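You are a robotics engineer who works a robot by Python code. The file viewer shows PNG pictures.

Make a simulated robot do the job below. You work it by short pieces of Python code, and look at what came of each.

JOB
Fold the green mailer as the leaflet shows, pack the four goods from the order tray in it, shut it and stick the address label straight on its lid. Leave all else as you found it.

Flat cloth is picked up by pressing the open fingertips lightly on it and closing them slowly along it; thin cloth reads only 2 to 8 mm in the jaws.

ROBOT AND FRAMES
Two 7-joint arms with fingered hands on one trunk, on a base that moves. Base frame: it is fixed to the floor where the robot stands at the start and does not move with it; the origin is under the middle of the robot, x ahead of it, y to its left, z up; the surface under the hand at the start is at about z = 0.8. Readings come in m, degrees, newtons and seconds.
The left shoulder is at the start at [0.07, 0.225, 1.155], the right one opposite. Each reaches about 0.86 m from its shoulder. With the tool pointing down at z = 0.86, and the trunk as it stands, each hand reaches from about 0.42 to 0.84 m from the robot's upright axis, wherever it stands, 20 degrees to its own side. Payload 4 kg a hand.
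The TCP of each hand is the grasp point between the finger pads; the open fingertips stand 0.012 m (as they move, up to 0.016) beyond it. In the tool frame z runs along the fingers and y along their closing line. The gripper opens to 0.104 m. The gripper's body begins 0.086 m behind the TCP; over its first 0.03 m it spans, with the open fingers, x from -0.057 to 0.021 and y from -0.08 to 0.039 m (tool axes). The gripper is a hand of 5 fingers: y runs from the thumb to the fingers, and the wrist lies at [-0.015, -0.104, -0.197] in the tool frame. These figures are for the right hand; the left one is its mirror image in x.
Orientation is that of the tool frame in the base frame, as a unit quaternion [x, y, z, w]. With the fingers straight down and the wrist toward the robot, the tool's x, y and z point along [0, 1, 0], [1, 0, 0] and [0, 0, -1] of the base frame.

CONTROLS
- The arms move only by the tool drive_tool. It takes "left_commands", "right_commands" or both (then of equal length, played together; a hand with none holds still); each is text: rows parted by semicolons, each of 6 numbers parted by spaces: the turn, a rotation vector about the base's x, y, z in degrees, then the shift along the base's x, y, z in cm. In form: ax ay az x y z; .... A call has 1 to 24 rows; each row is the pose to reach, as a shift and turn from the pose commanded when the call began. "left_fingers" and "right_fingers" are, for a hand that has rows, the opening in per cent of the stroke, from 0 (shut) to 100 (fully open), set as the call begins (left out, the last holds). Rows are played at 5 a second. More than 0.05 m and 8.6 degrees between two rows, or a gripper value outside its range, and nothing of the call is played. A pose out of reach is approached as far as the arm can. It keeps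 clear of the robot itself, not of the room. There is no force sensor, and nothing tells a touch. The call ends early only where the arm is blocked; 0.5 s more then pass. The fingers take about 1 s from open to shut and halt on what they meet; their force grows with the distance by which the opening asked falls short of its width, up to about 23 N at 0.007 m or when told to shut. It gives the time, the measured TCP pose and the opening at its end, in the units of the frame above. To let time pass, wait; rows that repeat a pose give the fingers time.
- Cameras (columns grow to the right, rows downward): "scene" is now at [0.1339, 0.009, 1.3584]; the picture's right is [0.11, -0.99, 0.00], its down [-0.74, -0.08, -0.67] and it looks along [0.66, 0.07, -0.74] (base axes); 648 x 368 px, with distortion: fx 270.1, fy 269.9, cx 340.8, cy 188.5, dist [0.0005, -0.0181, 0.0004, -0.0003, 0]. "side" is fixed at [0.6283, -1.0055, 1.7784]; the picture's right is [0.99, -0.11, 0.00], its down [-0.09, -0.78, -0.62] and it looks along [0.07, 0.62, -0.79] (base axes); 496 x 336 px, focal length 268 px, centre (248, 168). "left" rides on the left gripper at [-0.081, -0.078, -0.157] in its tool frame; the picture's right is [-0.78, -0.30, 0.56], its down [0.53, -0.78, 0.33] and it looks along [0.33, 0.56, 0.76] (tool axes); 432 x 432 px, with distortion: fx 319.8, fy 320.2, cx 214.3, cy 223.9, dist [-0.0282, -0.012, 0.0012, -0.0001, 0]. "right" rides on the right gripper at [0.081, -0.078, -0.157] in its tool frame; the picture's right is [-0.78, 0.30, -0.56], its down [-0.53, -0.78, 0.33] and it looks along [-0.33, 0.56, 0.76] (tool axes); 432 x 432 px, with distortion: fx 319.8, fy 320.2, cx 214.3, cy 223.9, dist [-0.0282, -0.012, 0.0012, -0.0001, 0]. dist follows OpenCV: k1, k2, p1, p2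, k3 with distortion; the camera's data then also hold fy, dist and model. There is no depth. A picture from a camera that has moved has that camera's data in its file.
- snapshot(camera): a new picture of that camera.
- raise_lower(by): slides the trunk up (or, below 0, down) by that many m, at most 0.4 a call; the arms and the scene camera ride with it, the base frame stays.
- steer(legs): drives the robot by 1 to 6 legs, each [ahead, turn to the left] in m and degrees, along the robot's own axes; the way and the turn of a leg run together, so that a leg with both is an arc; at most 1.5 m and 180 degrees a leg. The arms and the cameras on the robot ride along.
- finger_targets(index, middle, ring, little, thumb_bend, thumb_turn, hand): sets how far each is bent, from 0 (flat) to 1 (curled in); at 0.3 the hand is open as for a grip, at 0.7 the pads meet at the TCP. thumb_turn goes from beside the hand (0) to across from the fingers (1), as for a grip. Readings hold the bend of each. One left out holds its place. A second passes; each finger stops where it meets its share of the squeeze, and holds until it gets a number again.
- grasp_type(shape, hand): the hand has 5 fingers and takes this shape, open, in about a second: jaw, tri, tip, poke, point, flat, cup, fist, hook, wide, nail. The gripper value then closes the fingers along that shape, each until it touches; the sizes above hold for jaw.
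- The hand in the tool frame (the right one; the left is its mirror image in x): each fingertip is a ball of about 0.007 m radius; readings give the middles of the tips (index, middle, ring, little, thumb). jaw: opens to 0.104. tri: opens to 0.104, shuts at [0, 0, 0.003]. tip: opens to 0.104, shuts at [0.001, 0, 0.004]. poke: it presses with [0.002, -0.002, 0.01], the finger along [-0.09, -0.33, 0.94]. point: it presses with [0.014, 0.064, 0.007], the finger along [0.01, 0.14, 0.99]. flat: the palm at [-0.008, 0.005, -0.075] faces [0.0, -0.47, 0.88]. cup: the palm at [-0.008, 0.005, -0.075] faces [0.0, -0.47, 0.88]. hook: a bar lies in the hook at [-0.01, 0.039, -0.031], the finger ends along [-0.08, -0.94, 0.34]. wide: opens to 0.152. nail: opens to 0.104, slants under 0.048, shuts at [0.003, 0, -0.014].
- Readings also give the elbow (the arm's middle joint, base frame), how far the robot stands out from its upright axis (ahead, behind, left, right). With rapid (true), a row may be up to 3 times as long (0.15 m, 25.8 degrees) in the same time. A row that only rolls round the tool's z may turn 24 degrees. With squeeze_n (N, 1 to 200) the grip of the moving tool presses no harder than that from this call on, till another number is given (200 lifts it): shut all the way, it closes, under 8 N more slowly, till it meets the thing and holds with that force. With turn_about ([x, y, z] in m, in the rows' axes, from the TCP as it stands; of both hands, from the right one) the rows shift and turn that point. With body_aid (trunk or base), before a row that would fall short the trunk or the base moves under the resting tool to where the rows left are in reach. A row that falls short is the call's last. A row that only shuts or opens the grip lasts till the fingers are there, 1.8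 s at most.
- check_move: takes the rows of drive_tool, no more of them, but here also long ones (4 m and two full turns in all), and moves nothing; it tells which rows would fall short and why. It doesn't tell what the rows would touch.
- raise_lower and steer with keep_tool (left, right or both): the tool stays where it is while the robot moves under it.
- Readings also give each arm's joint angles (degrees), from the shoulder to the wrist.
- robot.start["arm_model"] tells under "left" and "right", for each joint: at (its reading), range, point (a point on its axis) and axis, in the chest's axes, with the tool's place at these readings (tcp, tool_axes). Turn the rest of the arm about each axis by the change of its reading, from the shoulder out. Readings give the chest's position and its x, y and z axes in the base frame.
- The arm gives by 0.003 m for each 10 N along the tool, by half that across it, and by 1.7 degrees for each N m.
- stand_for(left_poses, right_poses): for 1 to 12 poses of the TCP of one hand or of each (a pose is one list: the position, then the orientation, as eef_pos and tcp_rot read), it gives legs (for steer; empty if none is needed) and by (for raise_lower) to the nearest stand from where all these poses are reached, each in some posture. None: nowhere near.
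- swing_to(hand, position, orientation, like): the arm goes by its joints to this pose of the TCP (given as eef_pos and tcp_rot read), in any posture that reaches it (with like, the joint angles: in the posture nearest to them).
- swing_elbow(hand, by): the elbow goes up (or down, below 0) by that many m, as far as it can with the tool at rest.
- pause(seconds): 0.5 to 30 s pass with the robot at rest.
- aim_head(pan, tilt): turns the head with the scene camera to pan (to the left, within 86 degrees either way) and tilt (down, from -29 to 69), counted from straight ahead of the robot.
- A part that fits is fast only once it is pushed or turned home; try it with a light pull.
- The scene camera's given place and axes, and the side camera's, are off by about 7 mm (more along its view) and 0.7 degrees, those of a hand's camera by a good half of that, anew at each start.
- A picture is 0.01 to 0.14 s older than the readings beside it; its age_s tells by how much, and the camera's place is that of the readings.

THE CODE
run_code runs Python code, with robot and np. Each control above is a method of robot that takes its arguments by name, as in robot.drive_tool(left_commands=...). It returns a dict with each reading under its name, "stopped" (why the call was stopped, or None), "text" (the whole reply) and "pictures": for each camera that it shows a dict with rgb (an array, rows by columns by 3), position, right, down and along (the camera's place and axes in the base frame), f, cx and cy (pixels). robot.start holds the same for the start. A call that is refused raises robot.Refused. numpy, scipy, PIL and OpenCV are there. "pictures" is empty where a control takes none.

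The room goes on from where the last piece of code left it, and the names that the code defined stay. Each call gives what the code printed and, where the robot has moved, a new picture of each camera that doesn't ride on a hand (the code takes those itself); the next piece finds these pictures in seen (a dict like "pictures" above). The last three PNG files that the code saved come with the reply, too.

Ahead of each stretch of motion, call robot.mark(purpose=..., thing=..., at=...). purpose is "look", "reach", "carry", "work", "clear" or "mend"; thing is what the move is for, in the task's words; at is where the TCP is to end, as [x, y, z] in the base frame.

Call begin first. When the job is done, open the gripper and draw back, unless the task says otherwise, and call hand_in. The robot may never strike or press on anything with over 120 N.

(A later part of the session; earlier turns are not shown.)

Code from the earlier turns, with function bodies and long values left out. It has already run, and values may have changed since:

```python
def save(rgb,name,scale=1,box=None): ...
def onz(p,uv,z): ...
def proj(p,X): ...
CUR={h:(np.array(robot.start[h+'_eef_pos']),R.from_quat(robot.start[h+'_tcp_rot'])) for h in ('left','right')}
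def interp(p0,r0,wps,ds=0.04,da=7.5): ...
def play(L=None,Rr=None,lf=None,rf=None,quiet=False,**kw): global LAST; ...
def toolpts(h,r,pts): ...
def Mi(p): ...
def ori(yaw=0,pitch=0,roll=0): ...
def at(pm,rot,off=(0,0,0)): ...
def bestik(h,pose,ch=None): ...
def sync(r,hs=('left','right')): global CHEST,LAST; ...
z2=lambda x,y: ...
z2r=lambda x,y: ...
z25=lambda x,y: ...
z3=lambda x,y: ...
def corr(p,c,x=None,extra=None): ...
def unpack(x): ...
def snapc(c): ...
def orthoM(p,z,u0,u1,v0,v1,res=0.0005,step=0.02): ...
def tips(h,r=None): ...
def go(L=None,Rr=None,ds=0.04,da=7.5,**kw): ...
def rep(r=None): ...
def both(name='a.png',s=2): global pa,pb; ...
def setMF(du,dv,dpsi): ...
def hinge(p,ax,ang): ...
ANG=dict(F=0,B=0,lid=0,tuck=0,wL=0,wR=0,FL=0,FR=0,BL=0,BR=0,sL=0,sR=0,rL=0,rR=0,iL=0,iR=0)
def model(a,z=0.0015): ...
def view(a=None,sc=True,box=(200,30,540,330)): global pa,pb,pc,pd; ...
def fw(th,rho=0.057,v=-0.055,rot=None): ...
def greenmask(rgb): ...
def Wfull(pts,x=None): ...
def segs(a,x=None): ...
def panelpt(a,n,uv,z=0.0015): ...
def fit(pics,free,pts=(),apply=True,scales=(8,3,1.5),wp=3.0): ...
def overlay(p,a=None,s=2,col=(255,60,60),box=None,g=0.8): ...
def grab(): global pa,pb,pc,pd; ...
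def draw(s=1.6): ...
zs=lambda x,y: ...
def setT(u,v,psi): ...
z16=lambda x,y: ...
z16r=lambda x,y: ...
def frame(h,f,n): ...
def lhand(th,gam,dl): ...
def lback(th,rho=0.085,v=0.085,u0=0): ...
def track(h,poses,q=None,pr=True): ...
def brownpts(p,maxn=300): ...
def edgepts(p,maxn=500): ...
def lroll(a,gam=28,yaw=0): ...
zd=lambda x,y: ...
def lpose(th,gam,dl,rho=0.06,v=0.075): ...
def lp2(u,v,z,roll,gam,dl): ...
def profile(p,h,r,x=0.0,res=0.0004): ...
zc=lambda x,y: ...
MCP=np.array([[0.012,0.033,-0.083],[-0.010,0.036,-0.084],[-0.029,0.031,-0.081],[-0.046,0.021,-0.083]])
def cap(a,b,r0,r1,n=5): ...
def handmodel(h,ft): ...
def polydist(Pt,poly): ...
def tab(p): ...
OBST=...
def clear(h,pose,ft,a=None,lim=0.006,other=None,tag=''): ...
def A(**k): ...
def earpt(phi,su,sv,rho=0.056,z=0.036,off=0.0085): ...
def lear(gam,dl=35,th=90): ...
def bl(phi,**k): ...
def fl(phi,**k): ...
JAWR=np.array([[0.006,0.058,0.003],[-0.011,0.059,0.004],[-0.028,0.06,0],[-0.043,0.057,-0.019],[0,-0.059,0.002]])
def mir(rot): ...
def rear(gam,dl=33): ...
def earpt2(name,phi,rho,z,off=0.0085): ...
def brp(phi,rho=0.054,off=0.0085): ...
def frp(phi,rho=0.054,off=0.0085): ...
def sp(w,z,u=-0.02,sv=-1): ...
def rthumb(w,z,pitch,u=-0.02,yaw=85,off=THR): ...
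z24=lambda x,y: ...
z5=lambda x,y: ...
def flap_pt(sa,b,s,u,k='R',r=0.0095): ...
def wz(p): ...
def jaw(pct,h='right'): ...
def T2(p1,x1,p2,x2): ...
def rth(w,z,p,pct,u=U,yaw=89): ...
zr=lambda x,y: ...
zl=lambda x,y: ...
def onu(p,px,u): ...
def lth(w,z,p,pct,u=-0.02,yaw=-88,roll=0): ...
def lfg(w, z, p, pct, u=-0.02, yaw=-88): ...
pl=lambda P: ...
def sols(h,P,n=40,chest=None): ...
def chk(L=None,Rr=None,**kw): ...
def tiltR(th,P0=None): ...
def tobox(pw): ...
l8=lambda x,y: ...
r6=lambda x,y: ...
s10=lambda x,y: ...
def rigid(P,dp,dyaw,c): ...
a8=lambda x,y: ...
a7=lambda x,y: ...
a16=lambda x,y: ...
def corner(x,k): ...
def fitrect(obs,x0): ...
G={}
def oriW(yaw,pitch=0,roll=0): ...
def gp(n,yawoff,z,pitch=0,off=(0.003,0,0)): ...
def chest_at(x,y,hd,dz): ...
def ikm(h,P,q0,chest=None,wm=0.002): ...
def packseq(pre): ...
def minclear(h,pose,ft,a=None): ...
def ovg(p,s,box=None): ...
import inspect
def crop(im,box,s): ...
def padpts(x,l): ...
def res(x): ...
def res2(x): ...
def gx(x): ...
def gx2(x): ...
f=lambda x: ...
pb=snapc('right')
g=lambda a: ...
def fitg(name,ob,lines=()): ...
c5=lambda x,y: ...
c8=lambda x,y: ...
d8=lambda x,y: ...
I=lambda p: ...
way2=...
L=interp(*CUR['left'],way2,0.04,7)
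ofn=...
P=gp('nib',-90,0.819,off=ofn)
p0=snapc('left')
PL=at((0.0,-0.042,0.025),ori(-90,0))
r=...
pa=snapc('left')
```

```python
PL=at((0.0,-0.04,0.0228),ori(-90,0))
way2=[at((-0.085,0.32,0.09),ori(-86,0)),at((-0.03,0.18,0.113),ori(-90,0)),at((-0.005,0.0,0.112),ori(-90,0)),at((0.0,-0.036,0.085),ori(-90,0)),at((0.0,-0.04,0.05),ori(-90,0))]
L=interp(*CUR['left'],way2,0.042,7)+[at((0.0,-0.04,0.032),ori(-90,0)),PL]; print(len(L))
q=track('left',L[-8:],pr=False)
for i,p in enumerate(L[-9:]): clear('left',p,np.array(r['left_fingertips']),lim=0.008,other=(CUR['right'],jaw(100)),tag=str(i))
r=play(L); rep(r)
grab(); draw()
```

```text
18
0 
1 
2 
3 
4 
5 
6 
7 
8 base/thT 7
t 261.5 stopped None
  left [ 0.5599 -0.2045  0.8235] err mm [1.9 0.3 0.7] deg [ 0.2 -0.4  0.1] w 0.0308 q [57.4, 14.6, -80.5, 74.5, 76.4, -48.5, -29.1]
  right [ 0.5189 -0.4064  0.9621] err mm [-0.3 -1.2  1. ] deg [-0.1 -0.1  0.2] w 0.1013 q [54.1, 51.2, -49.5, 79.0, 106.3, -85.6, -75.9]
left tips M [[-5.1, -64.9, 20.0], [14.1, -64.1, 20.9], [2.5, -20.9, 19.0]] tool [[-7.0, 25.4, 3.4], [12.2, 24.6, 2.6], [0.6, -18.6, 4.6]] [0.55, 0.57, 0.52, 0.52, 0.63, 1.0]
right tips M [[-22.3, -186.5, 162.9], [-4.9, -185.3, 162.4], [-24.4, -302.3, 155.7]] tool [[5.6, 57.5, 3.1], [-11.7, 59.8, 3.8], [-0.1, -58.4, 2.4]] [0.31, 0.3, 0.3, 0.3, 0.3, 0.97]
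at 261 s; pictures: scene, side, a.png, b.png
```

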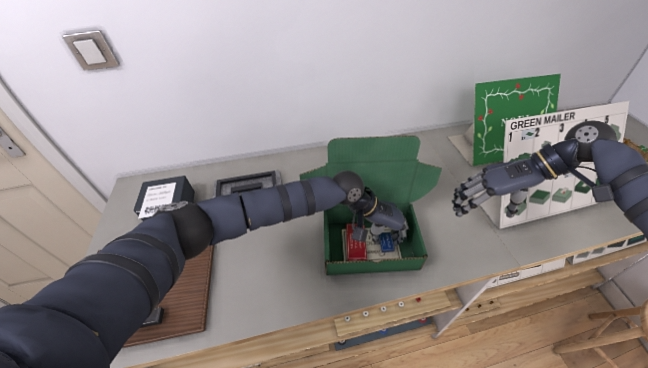

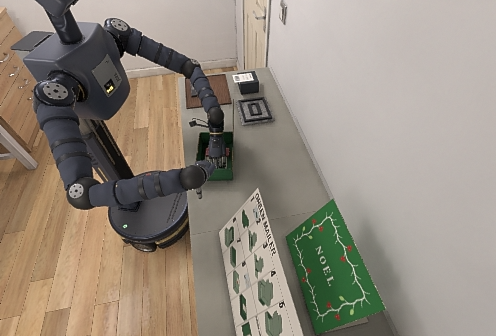

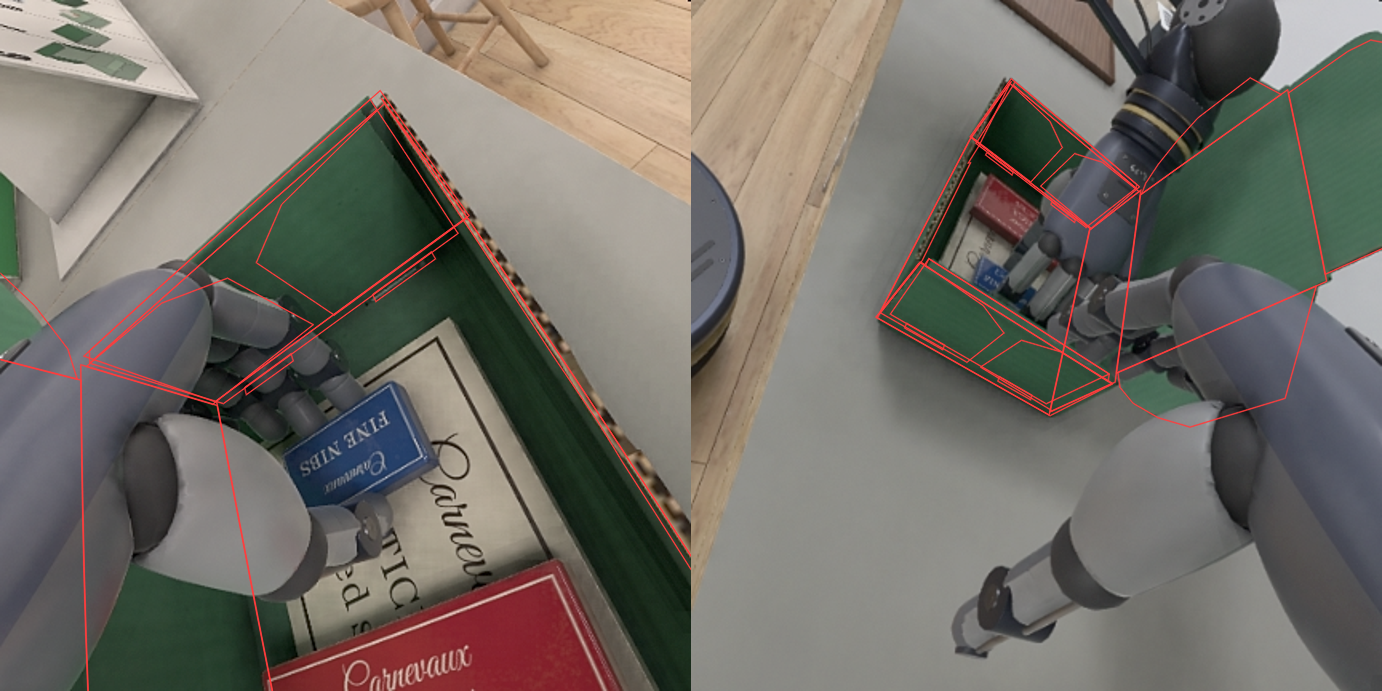

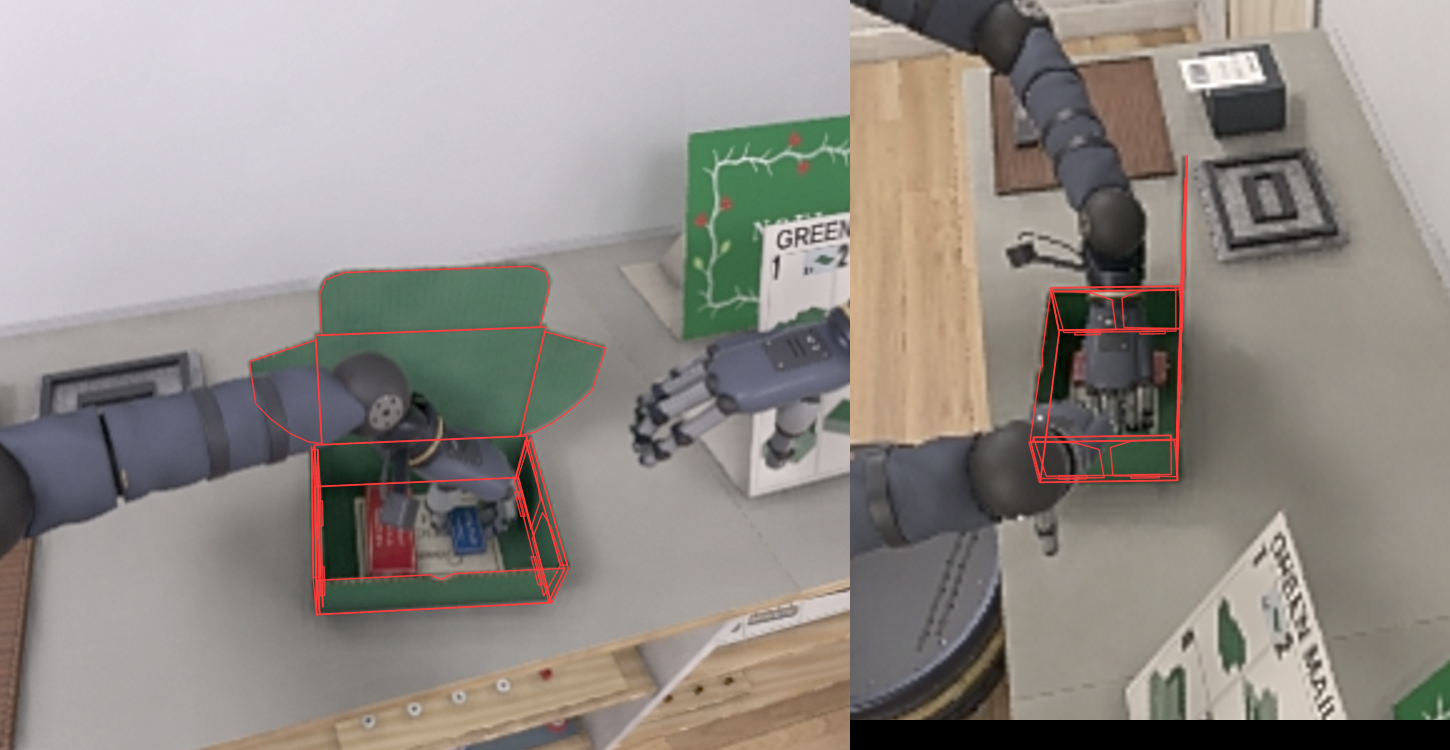

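```python
G.pop('nib'); G['pen'][1]+=0.002
ofp=(0.002,0,0)
up=[at((0.0,-0.04,0.045),ori(-90,0)),at((-0.003,-0.02,0.088),ori(-90,0))]
way=[at((-0.025,0.07,0.115),ori(-75,0)),at((-0.07,0.3,0.12),ori(-30,0)),gp('pen',-4,0.89,off=ofp),gp('pen',0,0.856,off=ofp)]
L=up+interp(*up[-1],way,0.047,8); print(len(L))
q=track('left',L+[gp('pen',0,0.82,off=ofp)]); chk(L+[gp('pen',0,0.82,off=ofp)])
for i,p in enumerate(L[:9]): clear('left',p,jaw(46,'left'),lim=0.01,other=(CUR['right'],jaw(100)),tag=str(i))
```

```text
19
[ 59  16 -80  77  77 -50 -27] e0.000 elbow [-0.11  0.35  0.28] wrist [0.015 0.064 0.242]
[ 62  20 -78  85  77 -54 -23] e0.000 elbow [-0.1   0.37  0.3 ] wrist [0.012 0.084 0.285]
[ 61  26 -78  94  73 -54 -14] e0.000 elbow [-0.11  0.41  0.3 ] wrist [-0.005  0.115  0.294]
[ 60  32 -77 101  69 -54  -6] e0.000 elbow [-0.12  0.44  0.31] wrist [-0.021  0.145  0.303]
[ 59  38 -76 108  65 -55   1] e0.000 elbow [-0.13  0.47  0.31] wrist [-0.038  0.175  0.312]
[ 57  45 -74 115  60 -55  10] e0.000 elbow [-0.15  0.51  0.31] wrist [-0.059  0.211  0.313]
[ 54  52 -73 121  55 -55  18] e0.000 elbow [-0.18  0.54  0.32] wrist [-0.079  0.245  0.314]
[ 50  59 -71 126  50 -55  26] e0.000 elbow [-0.21  0.57  0.33] wrist [-0.099  0.277  0.315]
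[ 47  66 -70 130  46 -53  33] e0.000 elbow [-0.23  0.59  0.35] wrist [-0.118  0.308  0.316]
[ 44  73 -69 134  42 -52  41] e0.000 elbow [-0.26  0.62  0.37] wrist [-0.136  0.337  0.316]
[ 42  81 -69 136  37 -49  49] e0.000 elbow [-0.29  0.63  0.39] wrist [-0.153  0.365  0.317]
[ 39  89 -71 138  33 -44  56] e0.000 elbow [-0.32  0.64  0.43] wrist [-0.173  0.397  0.313]
[ 38  96 -75 138  27 -38  63] e0.000 elbow [-0.35  0.65  0.46] wrist [-0.192  0.428  0.309]
[ 38 103 -81 138  20 -33  71] e0.000 elbow [-0.37  0.65  0.49] wrist [-0.21   0.458  0.304]
[ 41 108 -88 136  14 -28  78] e0.000 elbow [-0.4   0.65  0.51] wrist [-0.228  0.489  0.3  ]
[ 45 112 -95 134   9 -24  84] e0.000 elbow [-0.42  0.64  0.52] wrist [-0.245  0.519  0.296]
[  49  116 -101  131    5  -21   87] e0.000 elbow [-0.45  0.64  0.53] wrist [-0.261  0.548  0.291]
[  52  119 -106  127    4  -17   90] e0.000 elbow [-0.47  0.63  0.53] wrist [-0.277  0.578  0.287]
[  61  115 -117  124   -2  -23   96] e0.000 elbow [-0.46  0.64  0.5 ] wrist [-0.276  0.571  0.253]
[  70  111 -128  120  -11  -24  103] e0.000 elbow [-0.44  0.65  0.47] wrist [-0.276  0.571  0.217]
every row is in reach
0 
1 
2 
3 
4 
5 
6 
7 
8
at 261 s; pictures: scene, side
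```

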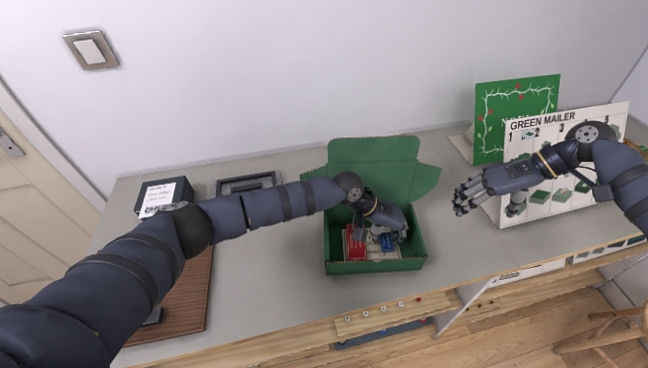

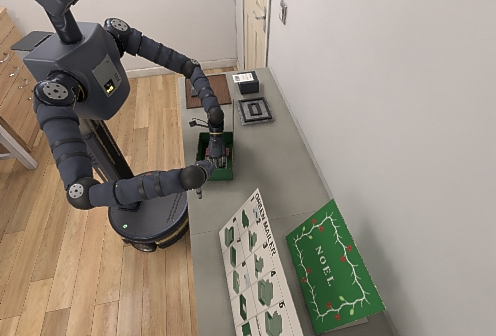

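```python
robot.mark(purpose='clear',thing='nib box',at=up[-1][0].tolist())
r=play([PL],lf=30); rep(r)
if r['left_width']>0.038:
    robot.mark(purpose='reach',thing='pen box',at=gp('pen',0,0.82)[0].tolist())
    r=play(L)
    print(r['left_bend'],np.round(r['left_fingertips'],4))
    grab(); pP=pa
    save(np.hstack([crop(I(pa),(0,0,432,432),2),overlay(pb,s=2)]),'a.png')
    print(proj(pa,np.array([corner(G['pen'],k) for k in('FL','FR','NR','NL')]))*2+1)
```

```text
t 263.0 stopped None
  left [ 0.5581 -0.2047  0.8223] err mm [ 0.1  0.1 -0.5] deg [ 0.1 -0.2  0.1] w 0.0469 q [57.3, 14.6, -80.6, 74.6, 76.4, -48.4, -29.1]
  right [ 0.5192 -0.4066  0.962 ] err mm [ 0.  -1.4  0.9] deg [-0.1 -0.1  0.2] w 0.1013 q [54.1, 51.2, -49.5, 79.0, 106.3, -85.6, -75.8]
left tips M [[-5.9, -69.3, 18.8], [10.6, -69.8, 17.9], [-1.2, -8.5, 19.3]] tool [[-6.0, 29.4, 3.4], [10.5, 29.9, 4.4], [-1.3, -31.4, 3.1]] [0.53, 0.53, 0.52, 0.52, 0.51, 1.0]
right tips M [[-22.0, -186.7, 162.8], [-4.6, -185.5, 162.3], [-24.0, -302.5, 155.6]] tool [[5.6, 57.5, 3.1], [-11.7, 59.8, 3.8], [-0.1, -58.4, 2.4]] [0.31, 0.3, 0.3, 0.3, 0.3, 0.97]
t 267.4 stopped None
  left [0.4432 0.4205 0.856 ] err mm [-0.3 -0.6  0. ] deg [ 0.1 -0.1 -0. ] w 0.0464 q [58.4, 114.4, -115.2, 124.3, -6.1, -22.9, 100.5]
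  right [ 0.5189 -0.4069  0.962 ] err mm [-0.3 -1.7  0.9] deg [-0.1 -0.1  0.2] w 0.1013 q [54.1, 51.2, -49.5, 79.0, 106.3, -85.6, -75.8]
[0.52, 0.53, 0.52, 0.52, 0.51, 1.0] [[-0.0059  0.0294  0.0046]
 [ 0.0105  0.0299  0.0044]
 [ 0.027   0.0297 -0.0005]
 [ 0.0413  0.033  -0.012 ]
 [ 0.0004 -0.0309  0.0031]]
[[291.5181 662.9941]
 [716.9364 408.7614]
 [779.3131 496.1416]
 [306.8429 745.6902]]
at 267 s; pictures: scene, side, a.png
```

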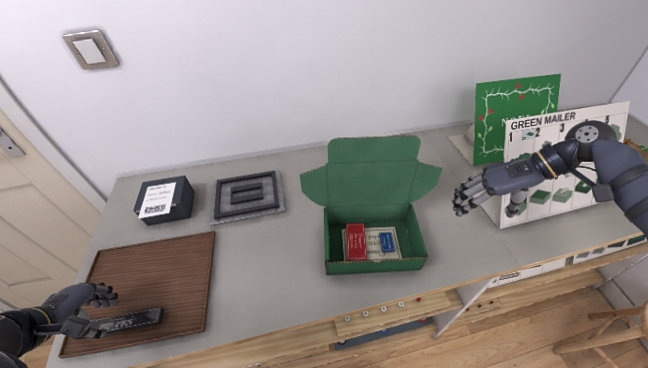

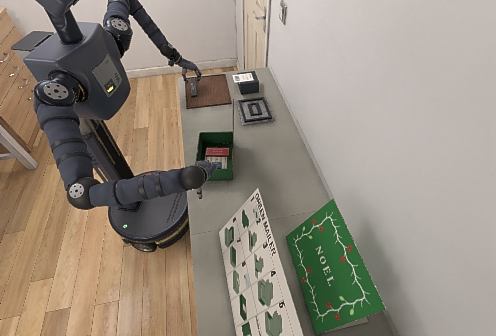

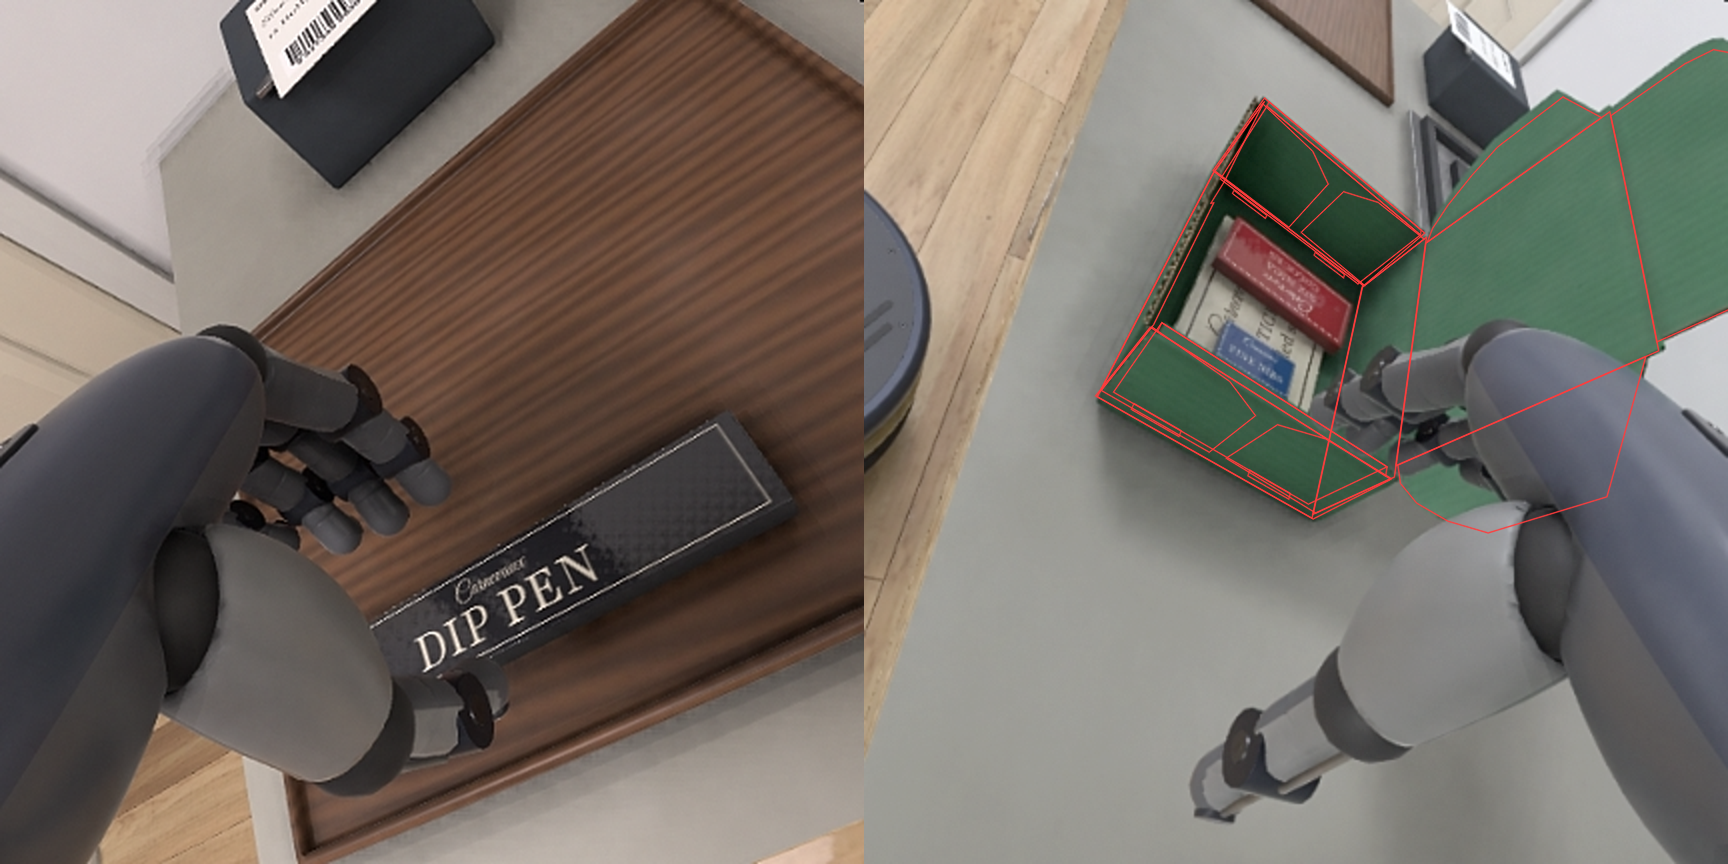

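```python
G['pen'][1]-=0.002
ofp=(0.002,-0.001,0)
P=gp('pen',0,0.8195,off=ofp)
r=play([gp('pen',0,0.834,off=ofp),P],squeeze_n=10)
print(toolpts('left',r,r['left_fingertips']).round(4))
r=robot.finger_targets(index=0.75,middle=0.75,thumb_bend=0.75,hand='left'); LAST=r
print(r['left_eef_pos'],r['left_width'],r['left_bend'],np.round(r['left_fingertips'],4))
p0=snapc('left')
if 0.025<r['left_width']<0.037:
    robot.mark(purpose='carry',thing='pen box',at=at((0,0,0.036),ori(0,0))[0].tolist())
    r=play([gp('pen',0,z,off=ofp) for z in (0.828,0.842,0.865)])
    print(r['left_width'],r['left_bend'],np.round(r['left_fingertips'],4))
pa=snapc('left')
save(np.hstack([crop(I(p),(0,0,432,432),2) for p in (p0,pa)]),'a.png')
```

```text
t 268.2 stopped None
  left [0.4449 0.4187 0.8196] err mm [ 0.4 -0.5  0.1] deg [ 0.1 -0.2 -0.1] w 0.0464 q [66.5, 109.3, -126.2, 119.8, -14.2, -24.8, 107.2]
  right [ 0.5195 -0.4061  0.9621] err mm [ 0.3 -0.9  1. ] deg [-0.1 -0.1  0.2] w 0.1013 q [54.1, 51.2, -49.5, 79.0, 106.4, -85.6, -75.8]
[[0.4747 0.4148 0.8151]
 [0.474  0.4312 0.8153]
 [0.4727 0.4477 0.8203]
 [0.475  0.4621 0.8318]
 [0.4141 0.417  0.8164]]
[0.4449, 0.4187, 0.821] 0.0284 [0.59, 0.6, 0.52, 0.52, 0.63, 1.0] [[-0.0083  0.0215  0.0039]
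 [ 0.0114  0.022   0.0018]
 [ 0.027   0.0297 -0.0005]
 [ 0.0413  0.033  -0.012 ]
 [ 0.0005 -0.0201  0.0043]]
t 270.7 stopped None
  left [0.4438 0.4175 0.8673] err mm [-0.7 -1.7  2.3] deg [ 0.  -0.2 -0. ] w 0.0284 q [56.2, 115.5, -112.0, 126.0, -3.3, -23.1, 98.4]
  right [ 0.5194 -0.4064  0.962 ] err mm [ 0.2 -1.2  0.9] deg [-0.1 -0.1  0.2] w 0.1013 q [54.1, 51.2, -49.5, 79.0, 106.3, -85.6, -75.8]
0.0284 [0.59, 0.59, 0.52, 0.52, 0.63, 1.0] [[-0.0083  0.0215  0.0039]
 [ 0.0114  0.022   0.0018]
 [ 0.027   0.0297 -0.0005]
 [ 0.0413  0.033  -0.012 ]
 [ 0.0007 -0.021   0.0038]]
at 271 s; pictures: scene, side, a.png
```

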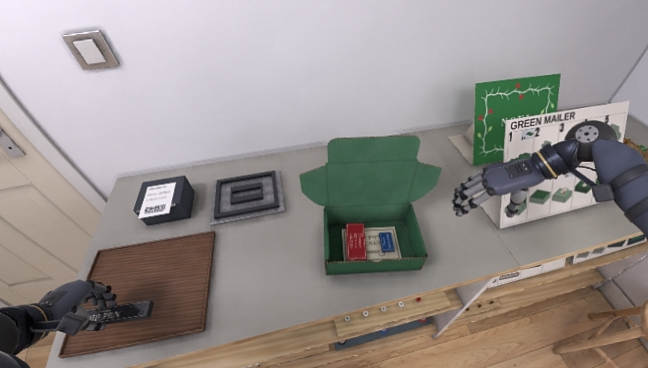

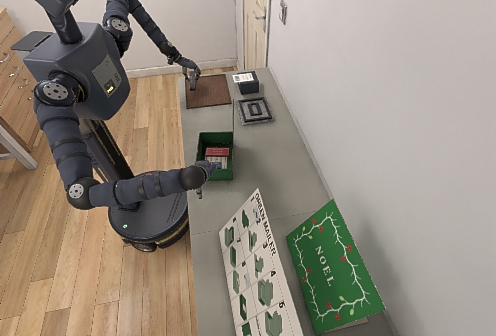

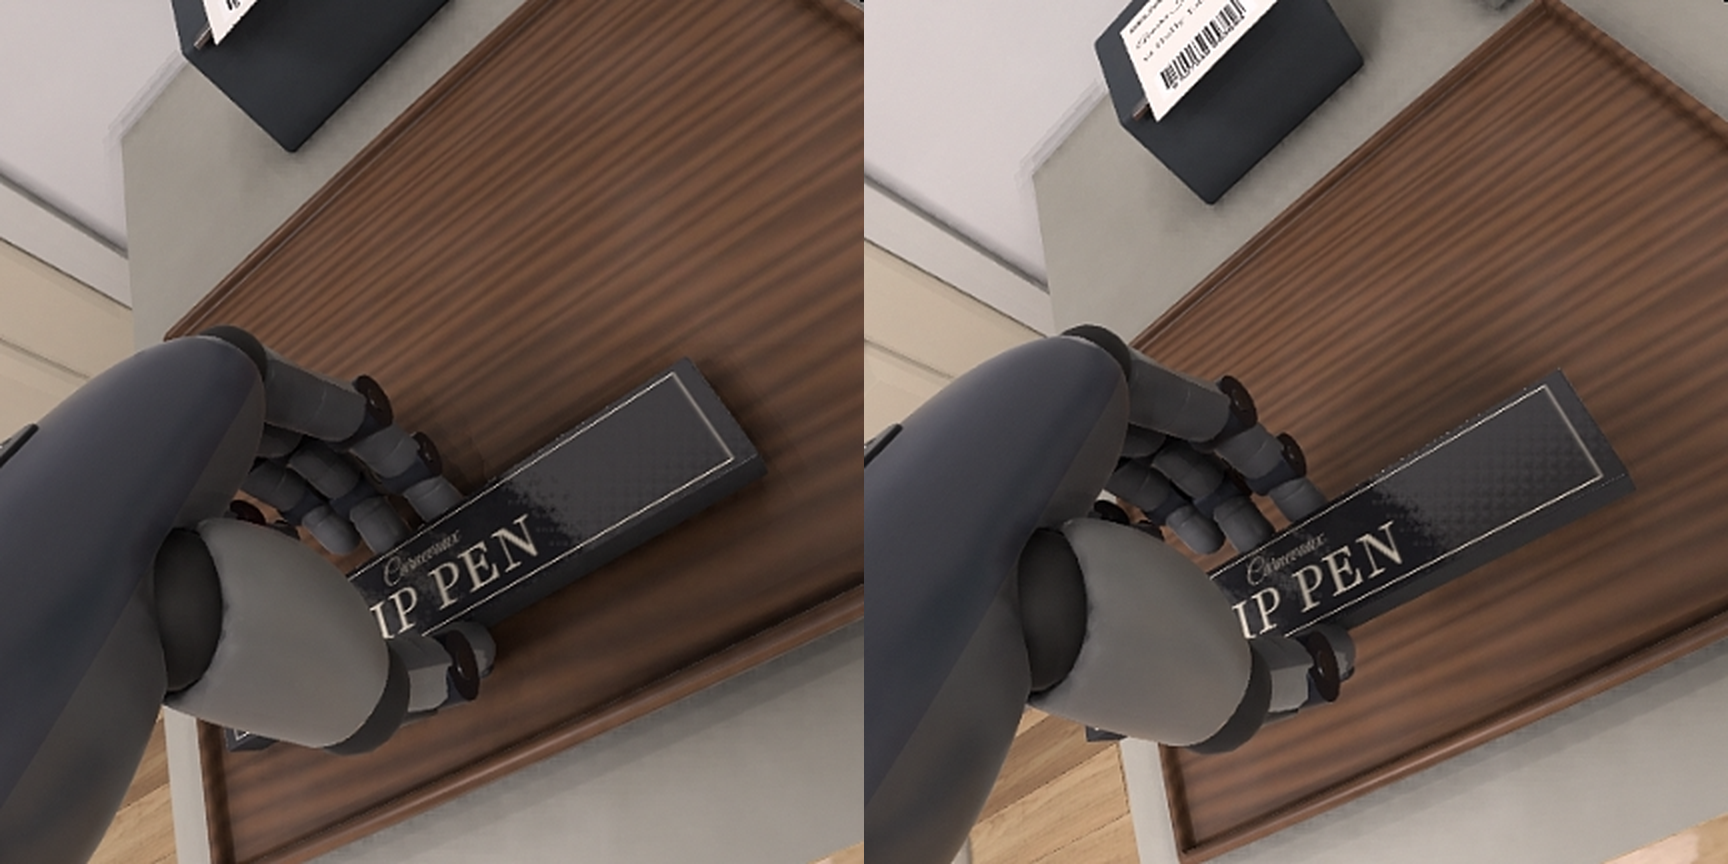

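```python
way2=[at((-0.10,0.46,0.10),ori(5,0)),at((-0.03,0.26,0.12),ori(0,0)),at((-0.003,0.02,0.12),ori(0,0)),at((0.0,-0.001,0.108),ori(0,0)),at((0.0,-0.002,0.066),ori(0,0))]
L=interp(*CUR['left'],way2,0.042,7); print(len(L))
q=track('left',L); 
r=play(L); rep(r)
grab(); draw()
```

```text
19
[  54  113 -107  129    2  -28   95] e0.000 elbow [-0.44  0.64  0.5 ] wrist [-0.258  0.543  0.271]
[  52  110 -102  132    8  -33   91] e0.000 elbow [-0.42  0.65  0.5 ] wrist [-0.24   0.517  0.28 ]
[ 52 106 -98 134  14 -38  88] e0.000 elbow [-0.4   0.65  0.49] wrist [-0.223  0.492  0.288]
[ 53 102 -94 136  18 -44  85] e0.000 elbow [-0.38  0.65  0.47] wrist [-0.205  0.466  0.297]
[ 55  96 -93 137  20 -51  85] e0.000 elbow [-0.36  0.65  0.45] wrist [-0.194  0.434  0.301]
[ 56  90 -91 138  22 -58  85] e0.000 elbow [-0.33  0.65  0.43] wrist [-0.182  0.402  0.304]
[ 58  83 -90 138  23 -64  86] e0.000 elbow [-0.29  0.64  0.41] wrist [-0.17   0.37   0.307]
[ 59  76 -89 137  25 -70  86] e0.000 elbow [-0.26  0.62  0.39] wrist [-0.158  0.339  0.311]
[ 61  69 -88 135  27 -75  87] e0.000 elbow [-0.23  0.6   0.38] wrist [-0.146  0.307  0.314]
[ 62  62 -88 133  28 -79  87] e0.000 elbow [-0.2   0.58  0.36] wrist [-0.134  0.275  0.317]
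[ 63  53 -87 130  28 -84  90] e0.000 elbow [-0.17  0.54  0.35] wrist [-0.13   0.235  0.317]
[ 64  45 -87 127  29 -89  91] e0.000 elbow [-0.14  0.5   0.34] wrist [-0.125  0.195  0.317]
[ 64  37 -87 122  29 -92  93] e0.000 elbow [-0.12  0.47  0.33] wrist [-0.121  0.155  0.317]
[ 65  30 -87 117  29 -94  93] e0.000 elbow [-0.11  0.43  0.32] wrist [-0.116  0.115  0.317]
[ 66  23 -87 111  30 -95  94] e0.000 elbow [-0.1   0.39  0.32] wrist [-0.112  0.075  0.317]
[ 66  16 -87 104  30 -95  94] e0.000 elbow [-0.09  0.35  0.31] wrist [-0.107  0.035  0.317]
[ 65  12 -88  99  29 -94  94] e0.000 elbow [-0.09  0.32  0.31] wrist [-0.104  0.014  0.305]
[ 64  12 -89  97  27 -92  94] e0.000 elbow [-0.1   0.32  0.3 ] wrist [-0.104  0.013  0.284]
[ 62  12 -91  95  25 -90  95] e0.000 elbow [-0.1   0.32  0.29] wrist [-0.104  0.013  0.263]
t 274.8 stopped None
  left [ 0.5617 -0.1667  0.8659] err mm [ 0.2  0.3 -0.1] deg [ 0.2 -0.  -0. ] w 0.0279 q [60.4, 11.6, -88.6, 95.3, 23.7, -90.4, 93.3]
  right [ 0.5193 -0.4069  0.9617] err mm [ 0.1 -1.7  0.6] deg [-0.1 -0.1  0.2] w 0.1013 q [54.1, 51.2, -49.5, 79.1, 106.3, -85.6, -75.8]
left tips M [[21.3, -9.4, 62.1], [22.2, 9.7, 64.1], [-19.5, -0.1, 61.7]] tool [[-7.7, 21.1, 3.8], [11.4, 22.0, 1.8], [1.6, -19.7, 4.2]] [0.59, 0.59, 0.52, 0.52, 0.63, 1.0]
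right tips M [[-21.9, -186.9, 162.5], [-4.4, -185.8, 162.0], [-23.9, -302.7, 155.3]] tool [[5.6, 57.5, 3.1], [-11.7, 59.8, 3.8], [-0.1, -58.4, 2.4]] [0.31, 0.3, 0.3, 0.3, 0.3, 0.97]
at 275 s; pictures: scene, side, a.png, b.png
```

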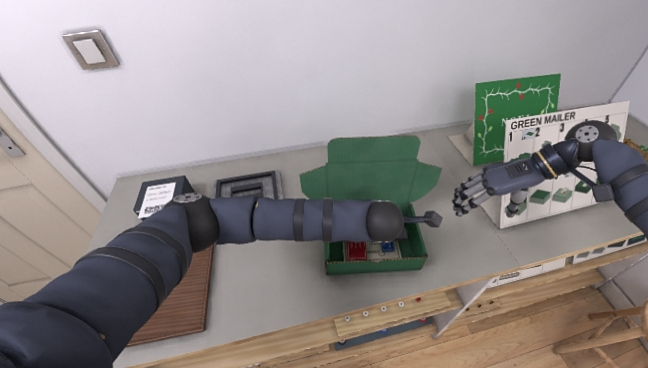

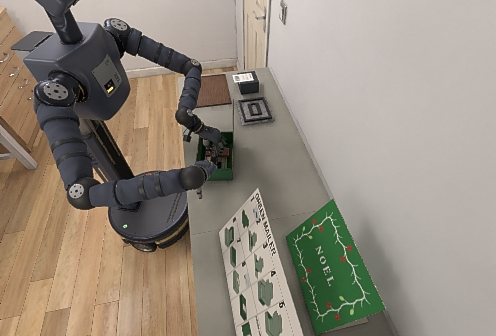

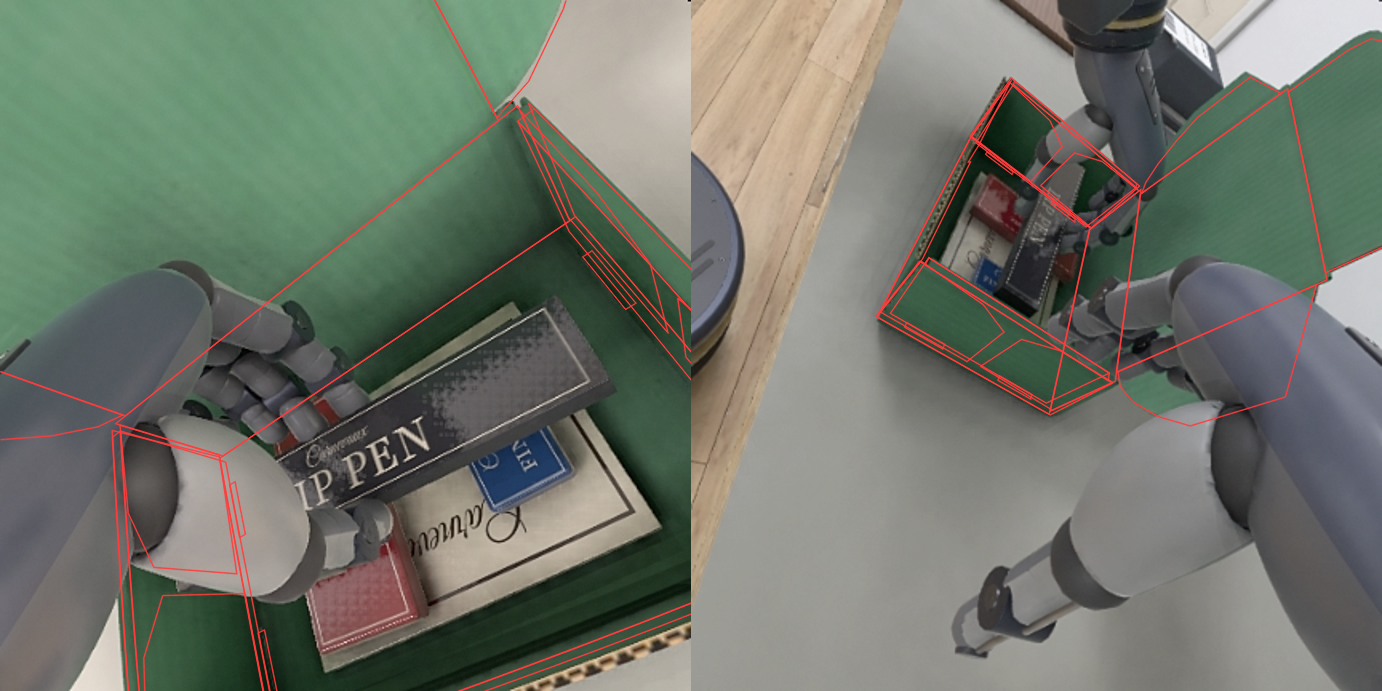

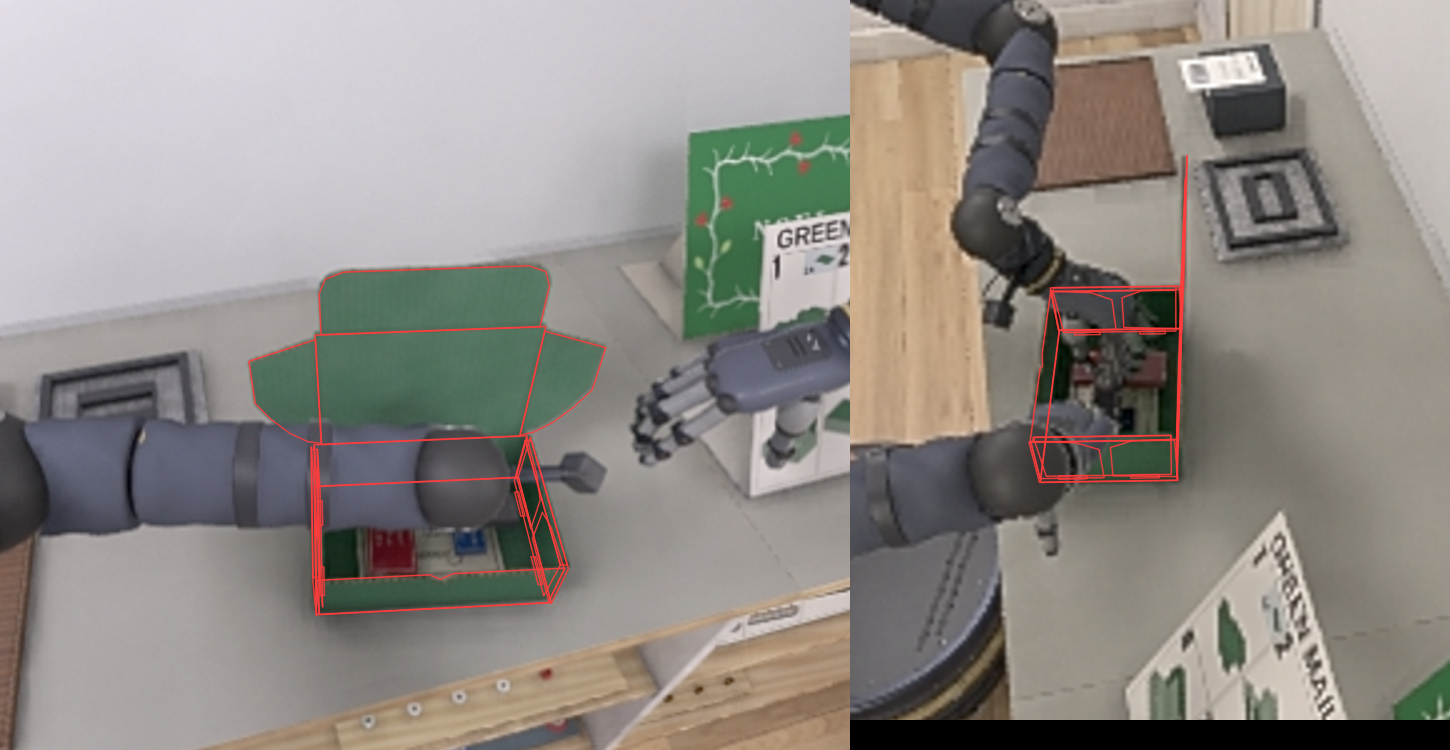

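```python
e=[Mi(onz(pa,(x/1.6-0.5,y/1.6-0.5),0.8+0.0625)) for x,y in((553,296),(607,376))]; print(np.round(e,4))
dv=float(np.clip(-0.09-np.mean(np.array(e).reshape(2,3)[:,1]),-0.006,0.006)); print(dv)
PL=at((0.0,-0.002+dv,0.0372),ori(0,0))
r=play([at((0.0,-0.002+dv,0.047),ori(0,0)),PL])
robot.mark(purpose='clear',thing='pen box',at=at((-0.005,0,0.1),ori(0,0))[0].tolist())
r=play([PL],lf=32); rep(r)
grab(); draw()
```

```text
[[ 0.0145 -0.0878  0.0625]
 [-0.0169 -0.087   0.0625]]
-0.0026432535621130904
t 275.7 stopped None
  left [ 0.5625 -0.1682  0.8372] err mm [1.3 1.4 0. ] deg [ 0.1 -0.1 -0. ] w 0.0279 q [58.8, 10.6, -90.7, 92.0, 21.9, -87.2, 94.5]
  right [ 0.5191 -0.4064  0.9617] err mm [-0.1 -1.2  0.6] deg [-0.1 -0.1  0.2] w 0.1013 q [54.2, 51.3, -49.5, 79.1, 106.4, -85.7, -75.7]
t 277.2 stopped None
  left [ 0.5618 -0.1681  0.838 ] err mm [0.6 1.5 0.8] deg [ 0.2 -0.  -0. ] w 0.0498 q [58.8, 10.7, -90.8, 92.1, 22.0, -87.2, 94.5]
  right [ 0.5192 -0.4066  0.9619] err mm [ 0.  -1.4  0.8] deg [-0.1 -0.1  0.2] w 0.1013 q [54.2, 51.3, -49.5, 79.1, 106.4, -85.7, -75.7]
left tips M [[31.1, -8.9, 33.9], [32.7, 8.4, 34.5], [-32.4, -1.4, 35.0]] tool [[-5.8, 30.7, 4.1], [11.5, 32.3, 3.5], [1.7, -32.8, 3.0]] [0.51, 0.51, 0.51, 0.5, 0.51, 1.0]
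right tips M [[-22.0, -186.7, 162.7], [-4.6, -185.5, 162.2], [-24.0, -302.5, 155.5]] tool [[5.6, 57.5, 3.1], [-11.7, 59.8, 3.8], [-0.1, -58.4, 2.4]] [0.31, 0.3, 0.3, 0.3, 0.3, 0.97]
at 277 s; pictures: scene, side, a.png, b.png
```

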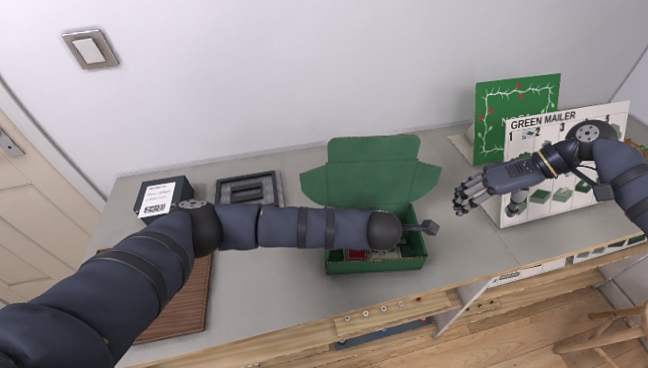

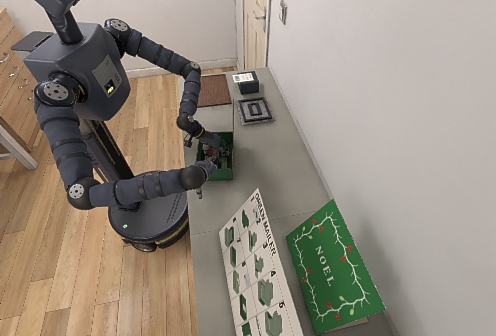

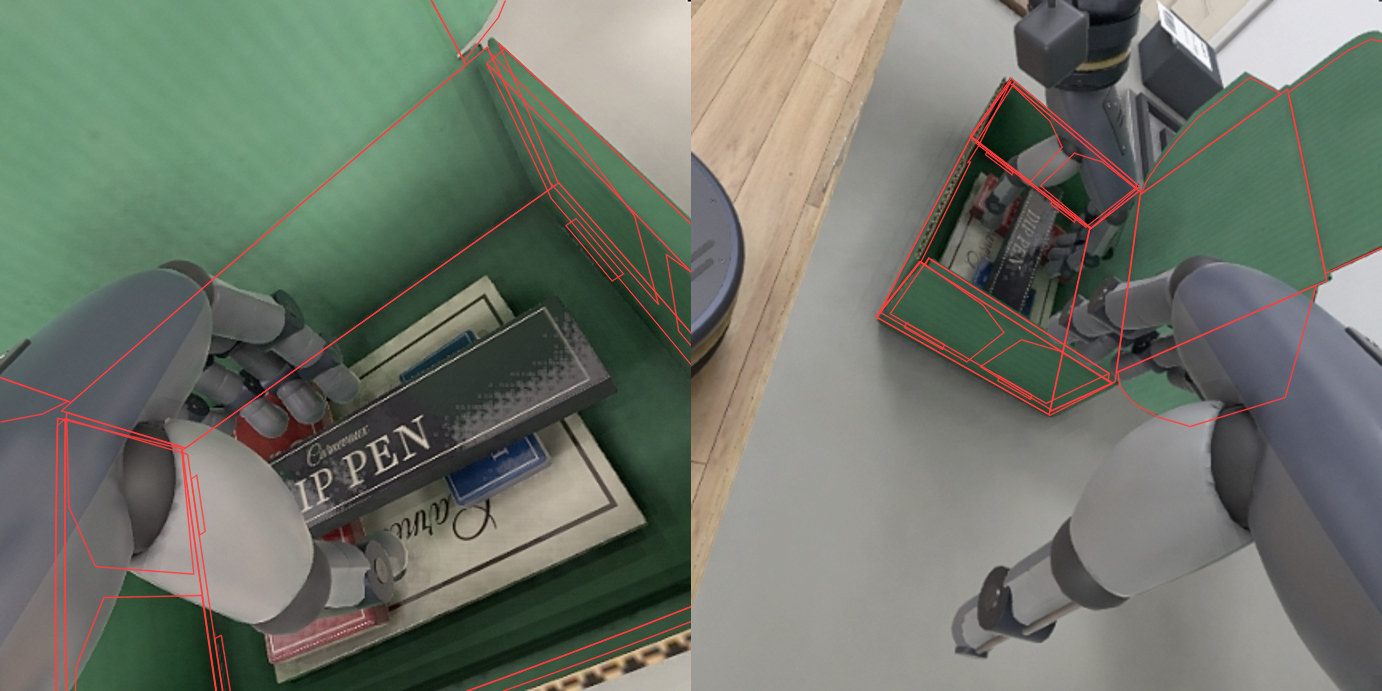

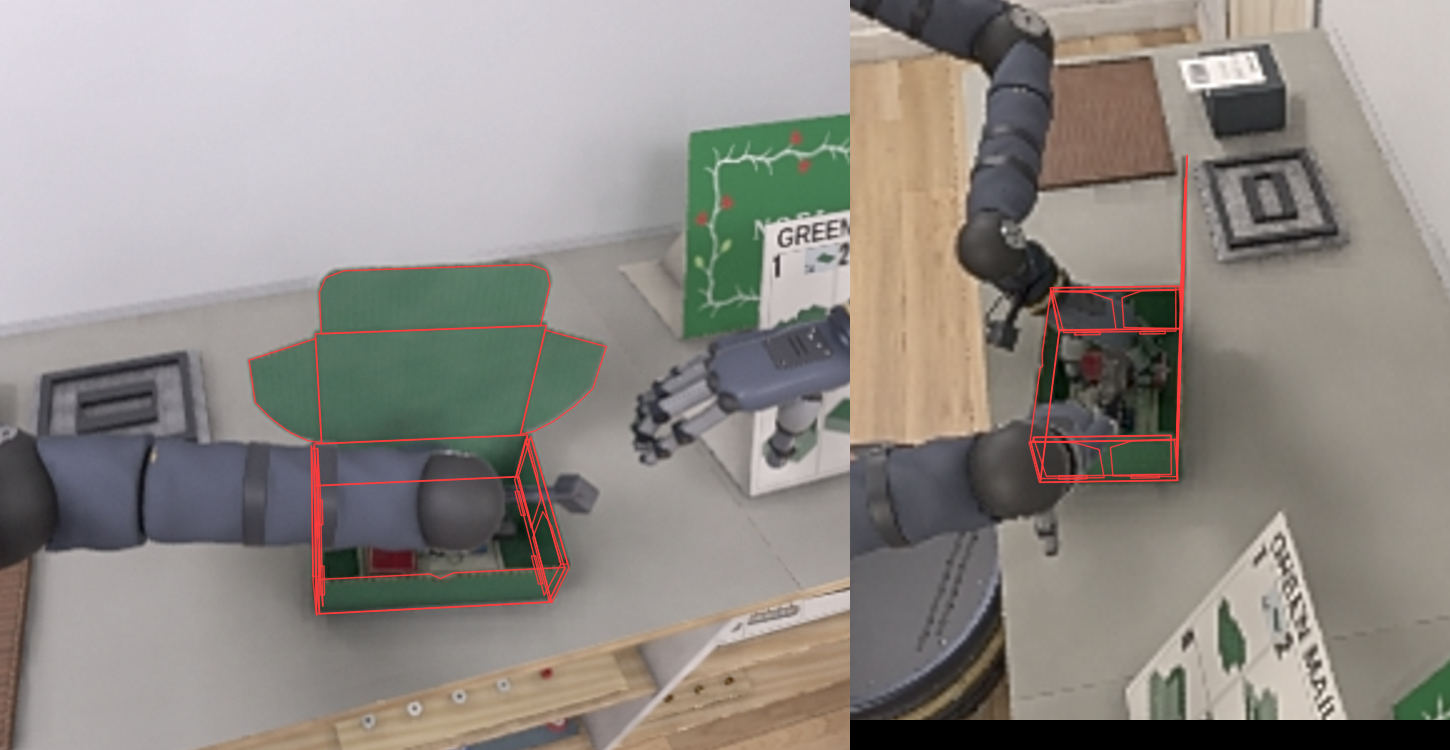

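```python
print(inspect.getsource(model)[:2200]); print(MCP,JAWR)
m=model(ANG)
for k in ('lid','tuck','wL','F','B'): print(k,np.round(m[k]*1000,1).tolist())
print({k:np.round(Mi(v),3).tolist() for k,v in OBST.items()})
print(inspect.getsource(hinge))
```

```text
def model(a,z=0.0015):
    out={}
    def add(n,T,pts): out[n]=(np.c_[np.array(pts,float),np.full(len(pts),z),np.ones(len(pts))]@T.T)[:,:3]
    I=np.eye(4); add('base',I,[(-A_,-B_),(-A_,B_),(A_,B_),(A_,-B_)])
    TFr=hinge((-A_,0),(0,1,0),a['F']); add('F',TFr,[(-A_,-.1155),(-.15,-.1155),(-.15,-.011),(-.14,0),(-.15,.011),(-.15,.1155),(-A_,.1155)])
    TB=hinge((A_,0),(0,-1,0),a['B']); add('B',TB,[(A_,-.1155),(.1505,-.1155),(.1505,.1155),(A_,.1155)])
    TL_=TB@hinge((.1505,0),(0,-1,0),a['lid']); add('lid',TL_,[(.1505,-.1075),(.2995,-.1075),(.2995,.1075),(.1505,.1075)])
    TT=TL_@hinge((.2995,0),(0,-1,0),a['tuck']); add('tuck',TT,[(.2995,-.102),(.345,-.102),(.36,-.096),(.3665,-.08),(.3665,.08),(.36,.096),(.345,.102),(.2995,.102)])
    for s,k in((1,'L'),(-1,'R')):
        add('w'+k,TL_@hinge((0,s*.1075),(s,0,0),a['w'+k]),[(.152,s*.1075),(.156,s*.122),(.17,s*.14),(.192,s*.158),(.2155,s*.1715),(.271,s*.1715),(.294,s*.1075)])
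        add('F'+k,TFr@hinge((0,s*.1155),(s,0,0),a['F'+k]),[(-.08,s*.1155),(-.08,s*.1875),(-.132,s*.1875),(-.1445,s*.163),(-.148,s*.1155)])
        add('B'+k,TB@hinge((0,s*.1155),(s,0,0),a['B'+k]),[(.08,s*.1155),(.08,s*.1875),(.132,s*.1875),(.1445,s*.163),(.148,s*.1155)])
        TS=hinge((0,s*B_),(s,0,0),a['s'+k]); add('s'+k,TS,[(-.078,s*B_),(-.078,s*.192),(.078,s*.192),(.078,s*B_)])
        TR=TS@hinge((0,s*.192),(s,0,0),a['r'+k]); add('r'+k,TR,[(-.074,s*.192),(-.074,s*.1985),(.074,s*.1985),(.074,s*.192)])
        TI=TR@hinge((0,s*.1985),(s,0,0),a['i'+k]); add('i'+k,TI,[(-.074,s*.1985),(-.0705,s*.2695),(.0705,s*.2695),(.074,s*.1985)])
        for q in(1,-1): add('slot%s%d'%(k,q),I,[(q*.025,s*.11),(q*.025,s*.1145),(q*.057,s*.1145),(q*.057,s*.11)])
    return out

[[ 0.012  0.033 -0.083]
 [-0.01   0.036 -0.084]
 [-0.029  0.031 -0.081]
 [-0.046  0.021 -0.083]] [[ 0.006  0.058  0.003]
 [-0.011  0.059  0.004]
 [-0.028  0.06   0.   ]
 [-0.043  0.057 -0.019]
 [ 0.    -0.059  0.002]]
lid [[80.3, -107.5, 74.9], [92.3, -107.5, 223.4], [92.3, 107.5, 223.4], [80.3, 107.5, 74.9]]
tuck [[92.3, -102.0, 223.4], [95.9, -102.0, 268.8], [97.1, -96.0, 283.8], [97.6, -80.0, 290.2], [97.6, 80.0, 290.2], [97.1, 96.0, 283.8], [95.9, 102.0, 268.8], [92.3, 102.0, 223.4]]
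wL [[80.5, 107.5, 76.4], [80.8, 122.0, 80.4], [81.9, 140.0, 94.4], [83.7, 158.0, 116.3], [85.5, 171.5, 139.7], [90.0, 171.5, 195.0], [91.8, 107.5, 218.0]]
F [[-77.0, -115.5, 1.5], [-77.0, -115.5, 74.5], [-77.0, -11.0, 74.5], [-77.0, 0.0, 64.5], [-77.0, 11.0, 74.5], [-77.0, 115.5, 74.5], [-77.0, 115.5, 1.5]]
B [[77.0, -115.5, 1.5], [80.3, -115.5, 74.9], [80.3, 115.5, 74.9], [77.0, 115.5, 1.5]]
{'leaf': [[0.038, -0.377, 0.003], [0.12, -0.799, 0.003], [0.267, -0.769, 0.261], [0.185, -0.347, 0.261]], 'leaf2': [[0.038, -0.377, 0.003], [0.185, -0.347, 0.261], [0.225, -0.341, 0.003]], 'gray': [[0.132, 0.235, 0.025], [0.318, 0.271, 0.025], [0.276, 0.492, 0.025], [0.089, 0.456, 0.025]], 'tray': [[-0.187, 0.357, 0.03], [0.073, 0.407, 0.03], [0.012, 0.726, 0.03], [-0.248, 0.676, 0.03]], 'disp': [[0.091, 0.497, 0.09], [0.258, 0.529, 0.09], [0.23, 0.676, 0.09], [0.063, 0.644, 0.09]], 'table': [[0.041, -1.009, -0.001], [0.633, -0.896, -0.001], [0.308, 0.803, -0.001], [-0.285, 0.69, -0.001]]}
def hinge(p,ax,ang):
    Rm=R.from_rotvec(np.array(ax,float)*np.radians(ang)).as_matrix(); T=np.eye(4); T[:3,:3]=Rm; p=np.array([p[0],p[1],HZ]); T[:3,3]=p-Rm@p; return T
at 277 s; pictures: none, as the robot has not moved
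```

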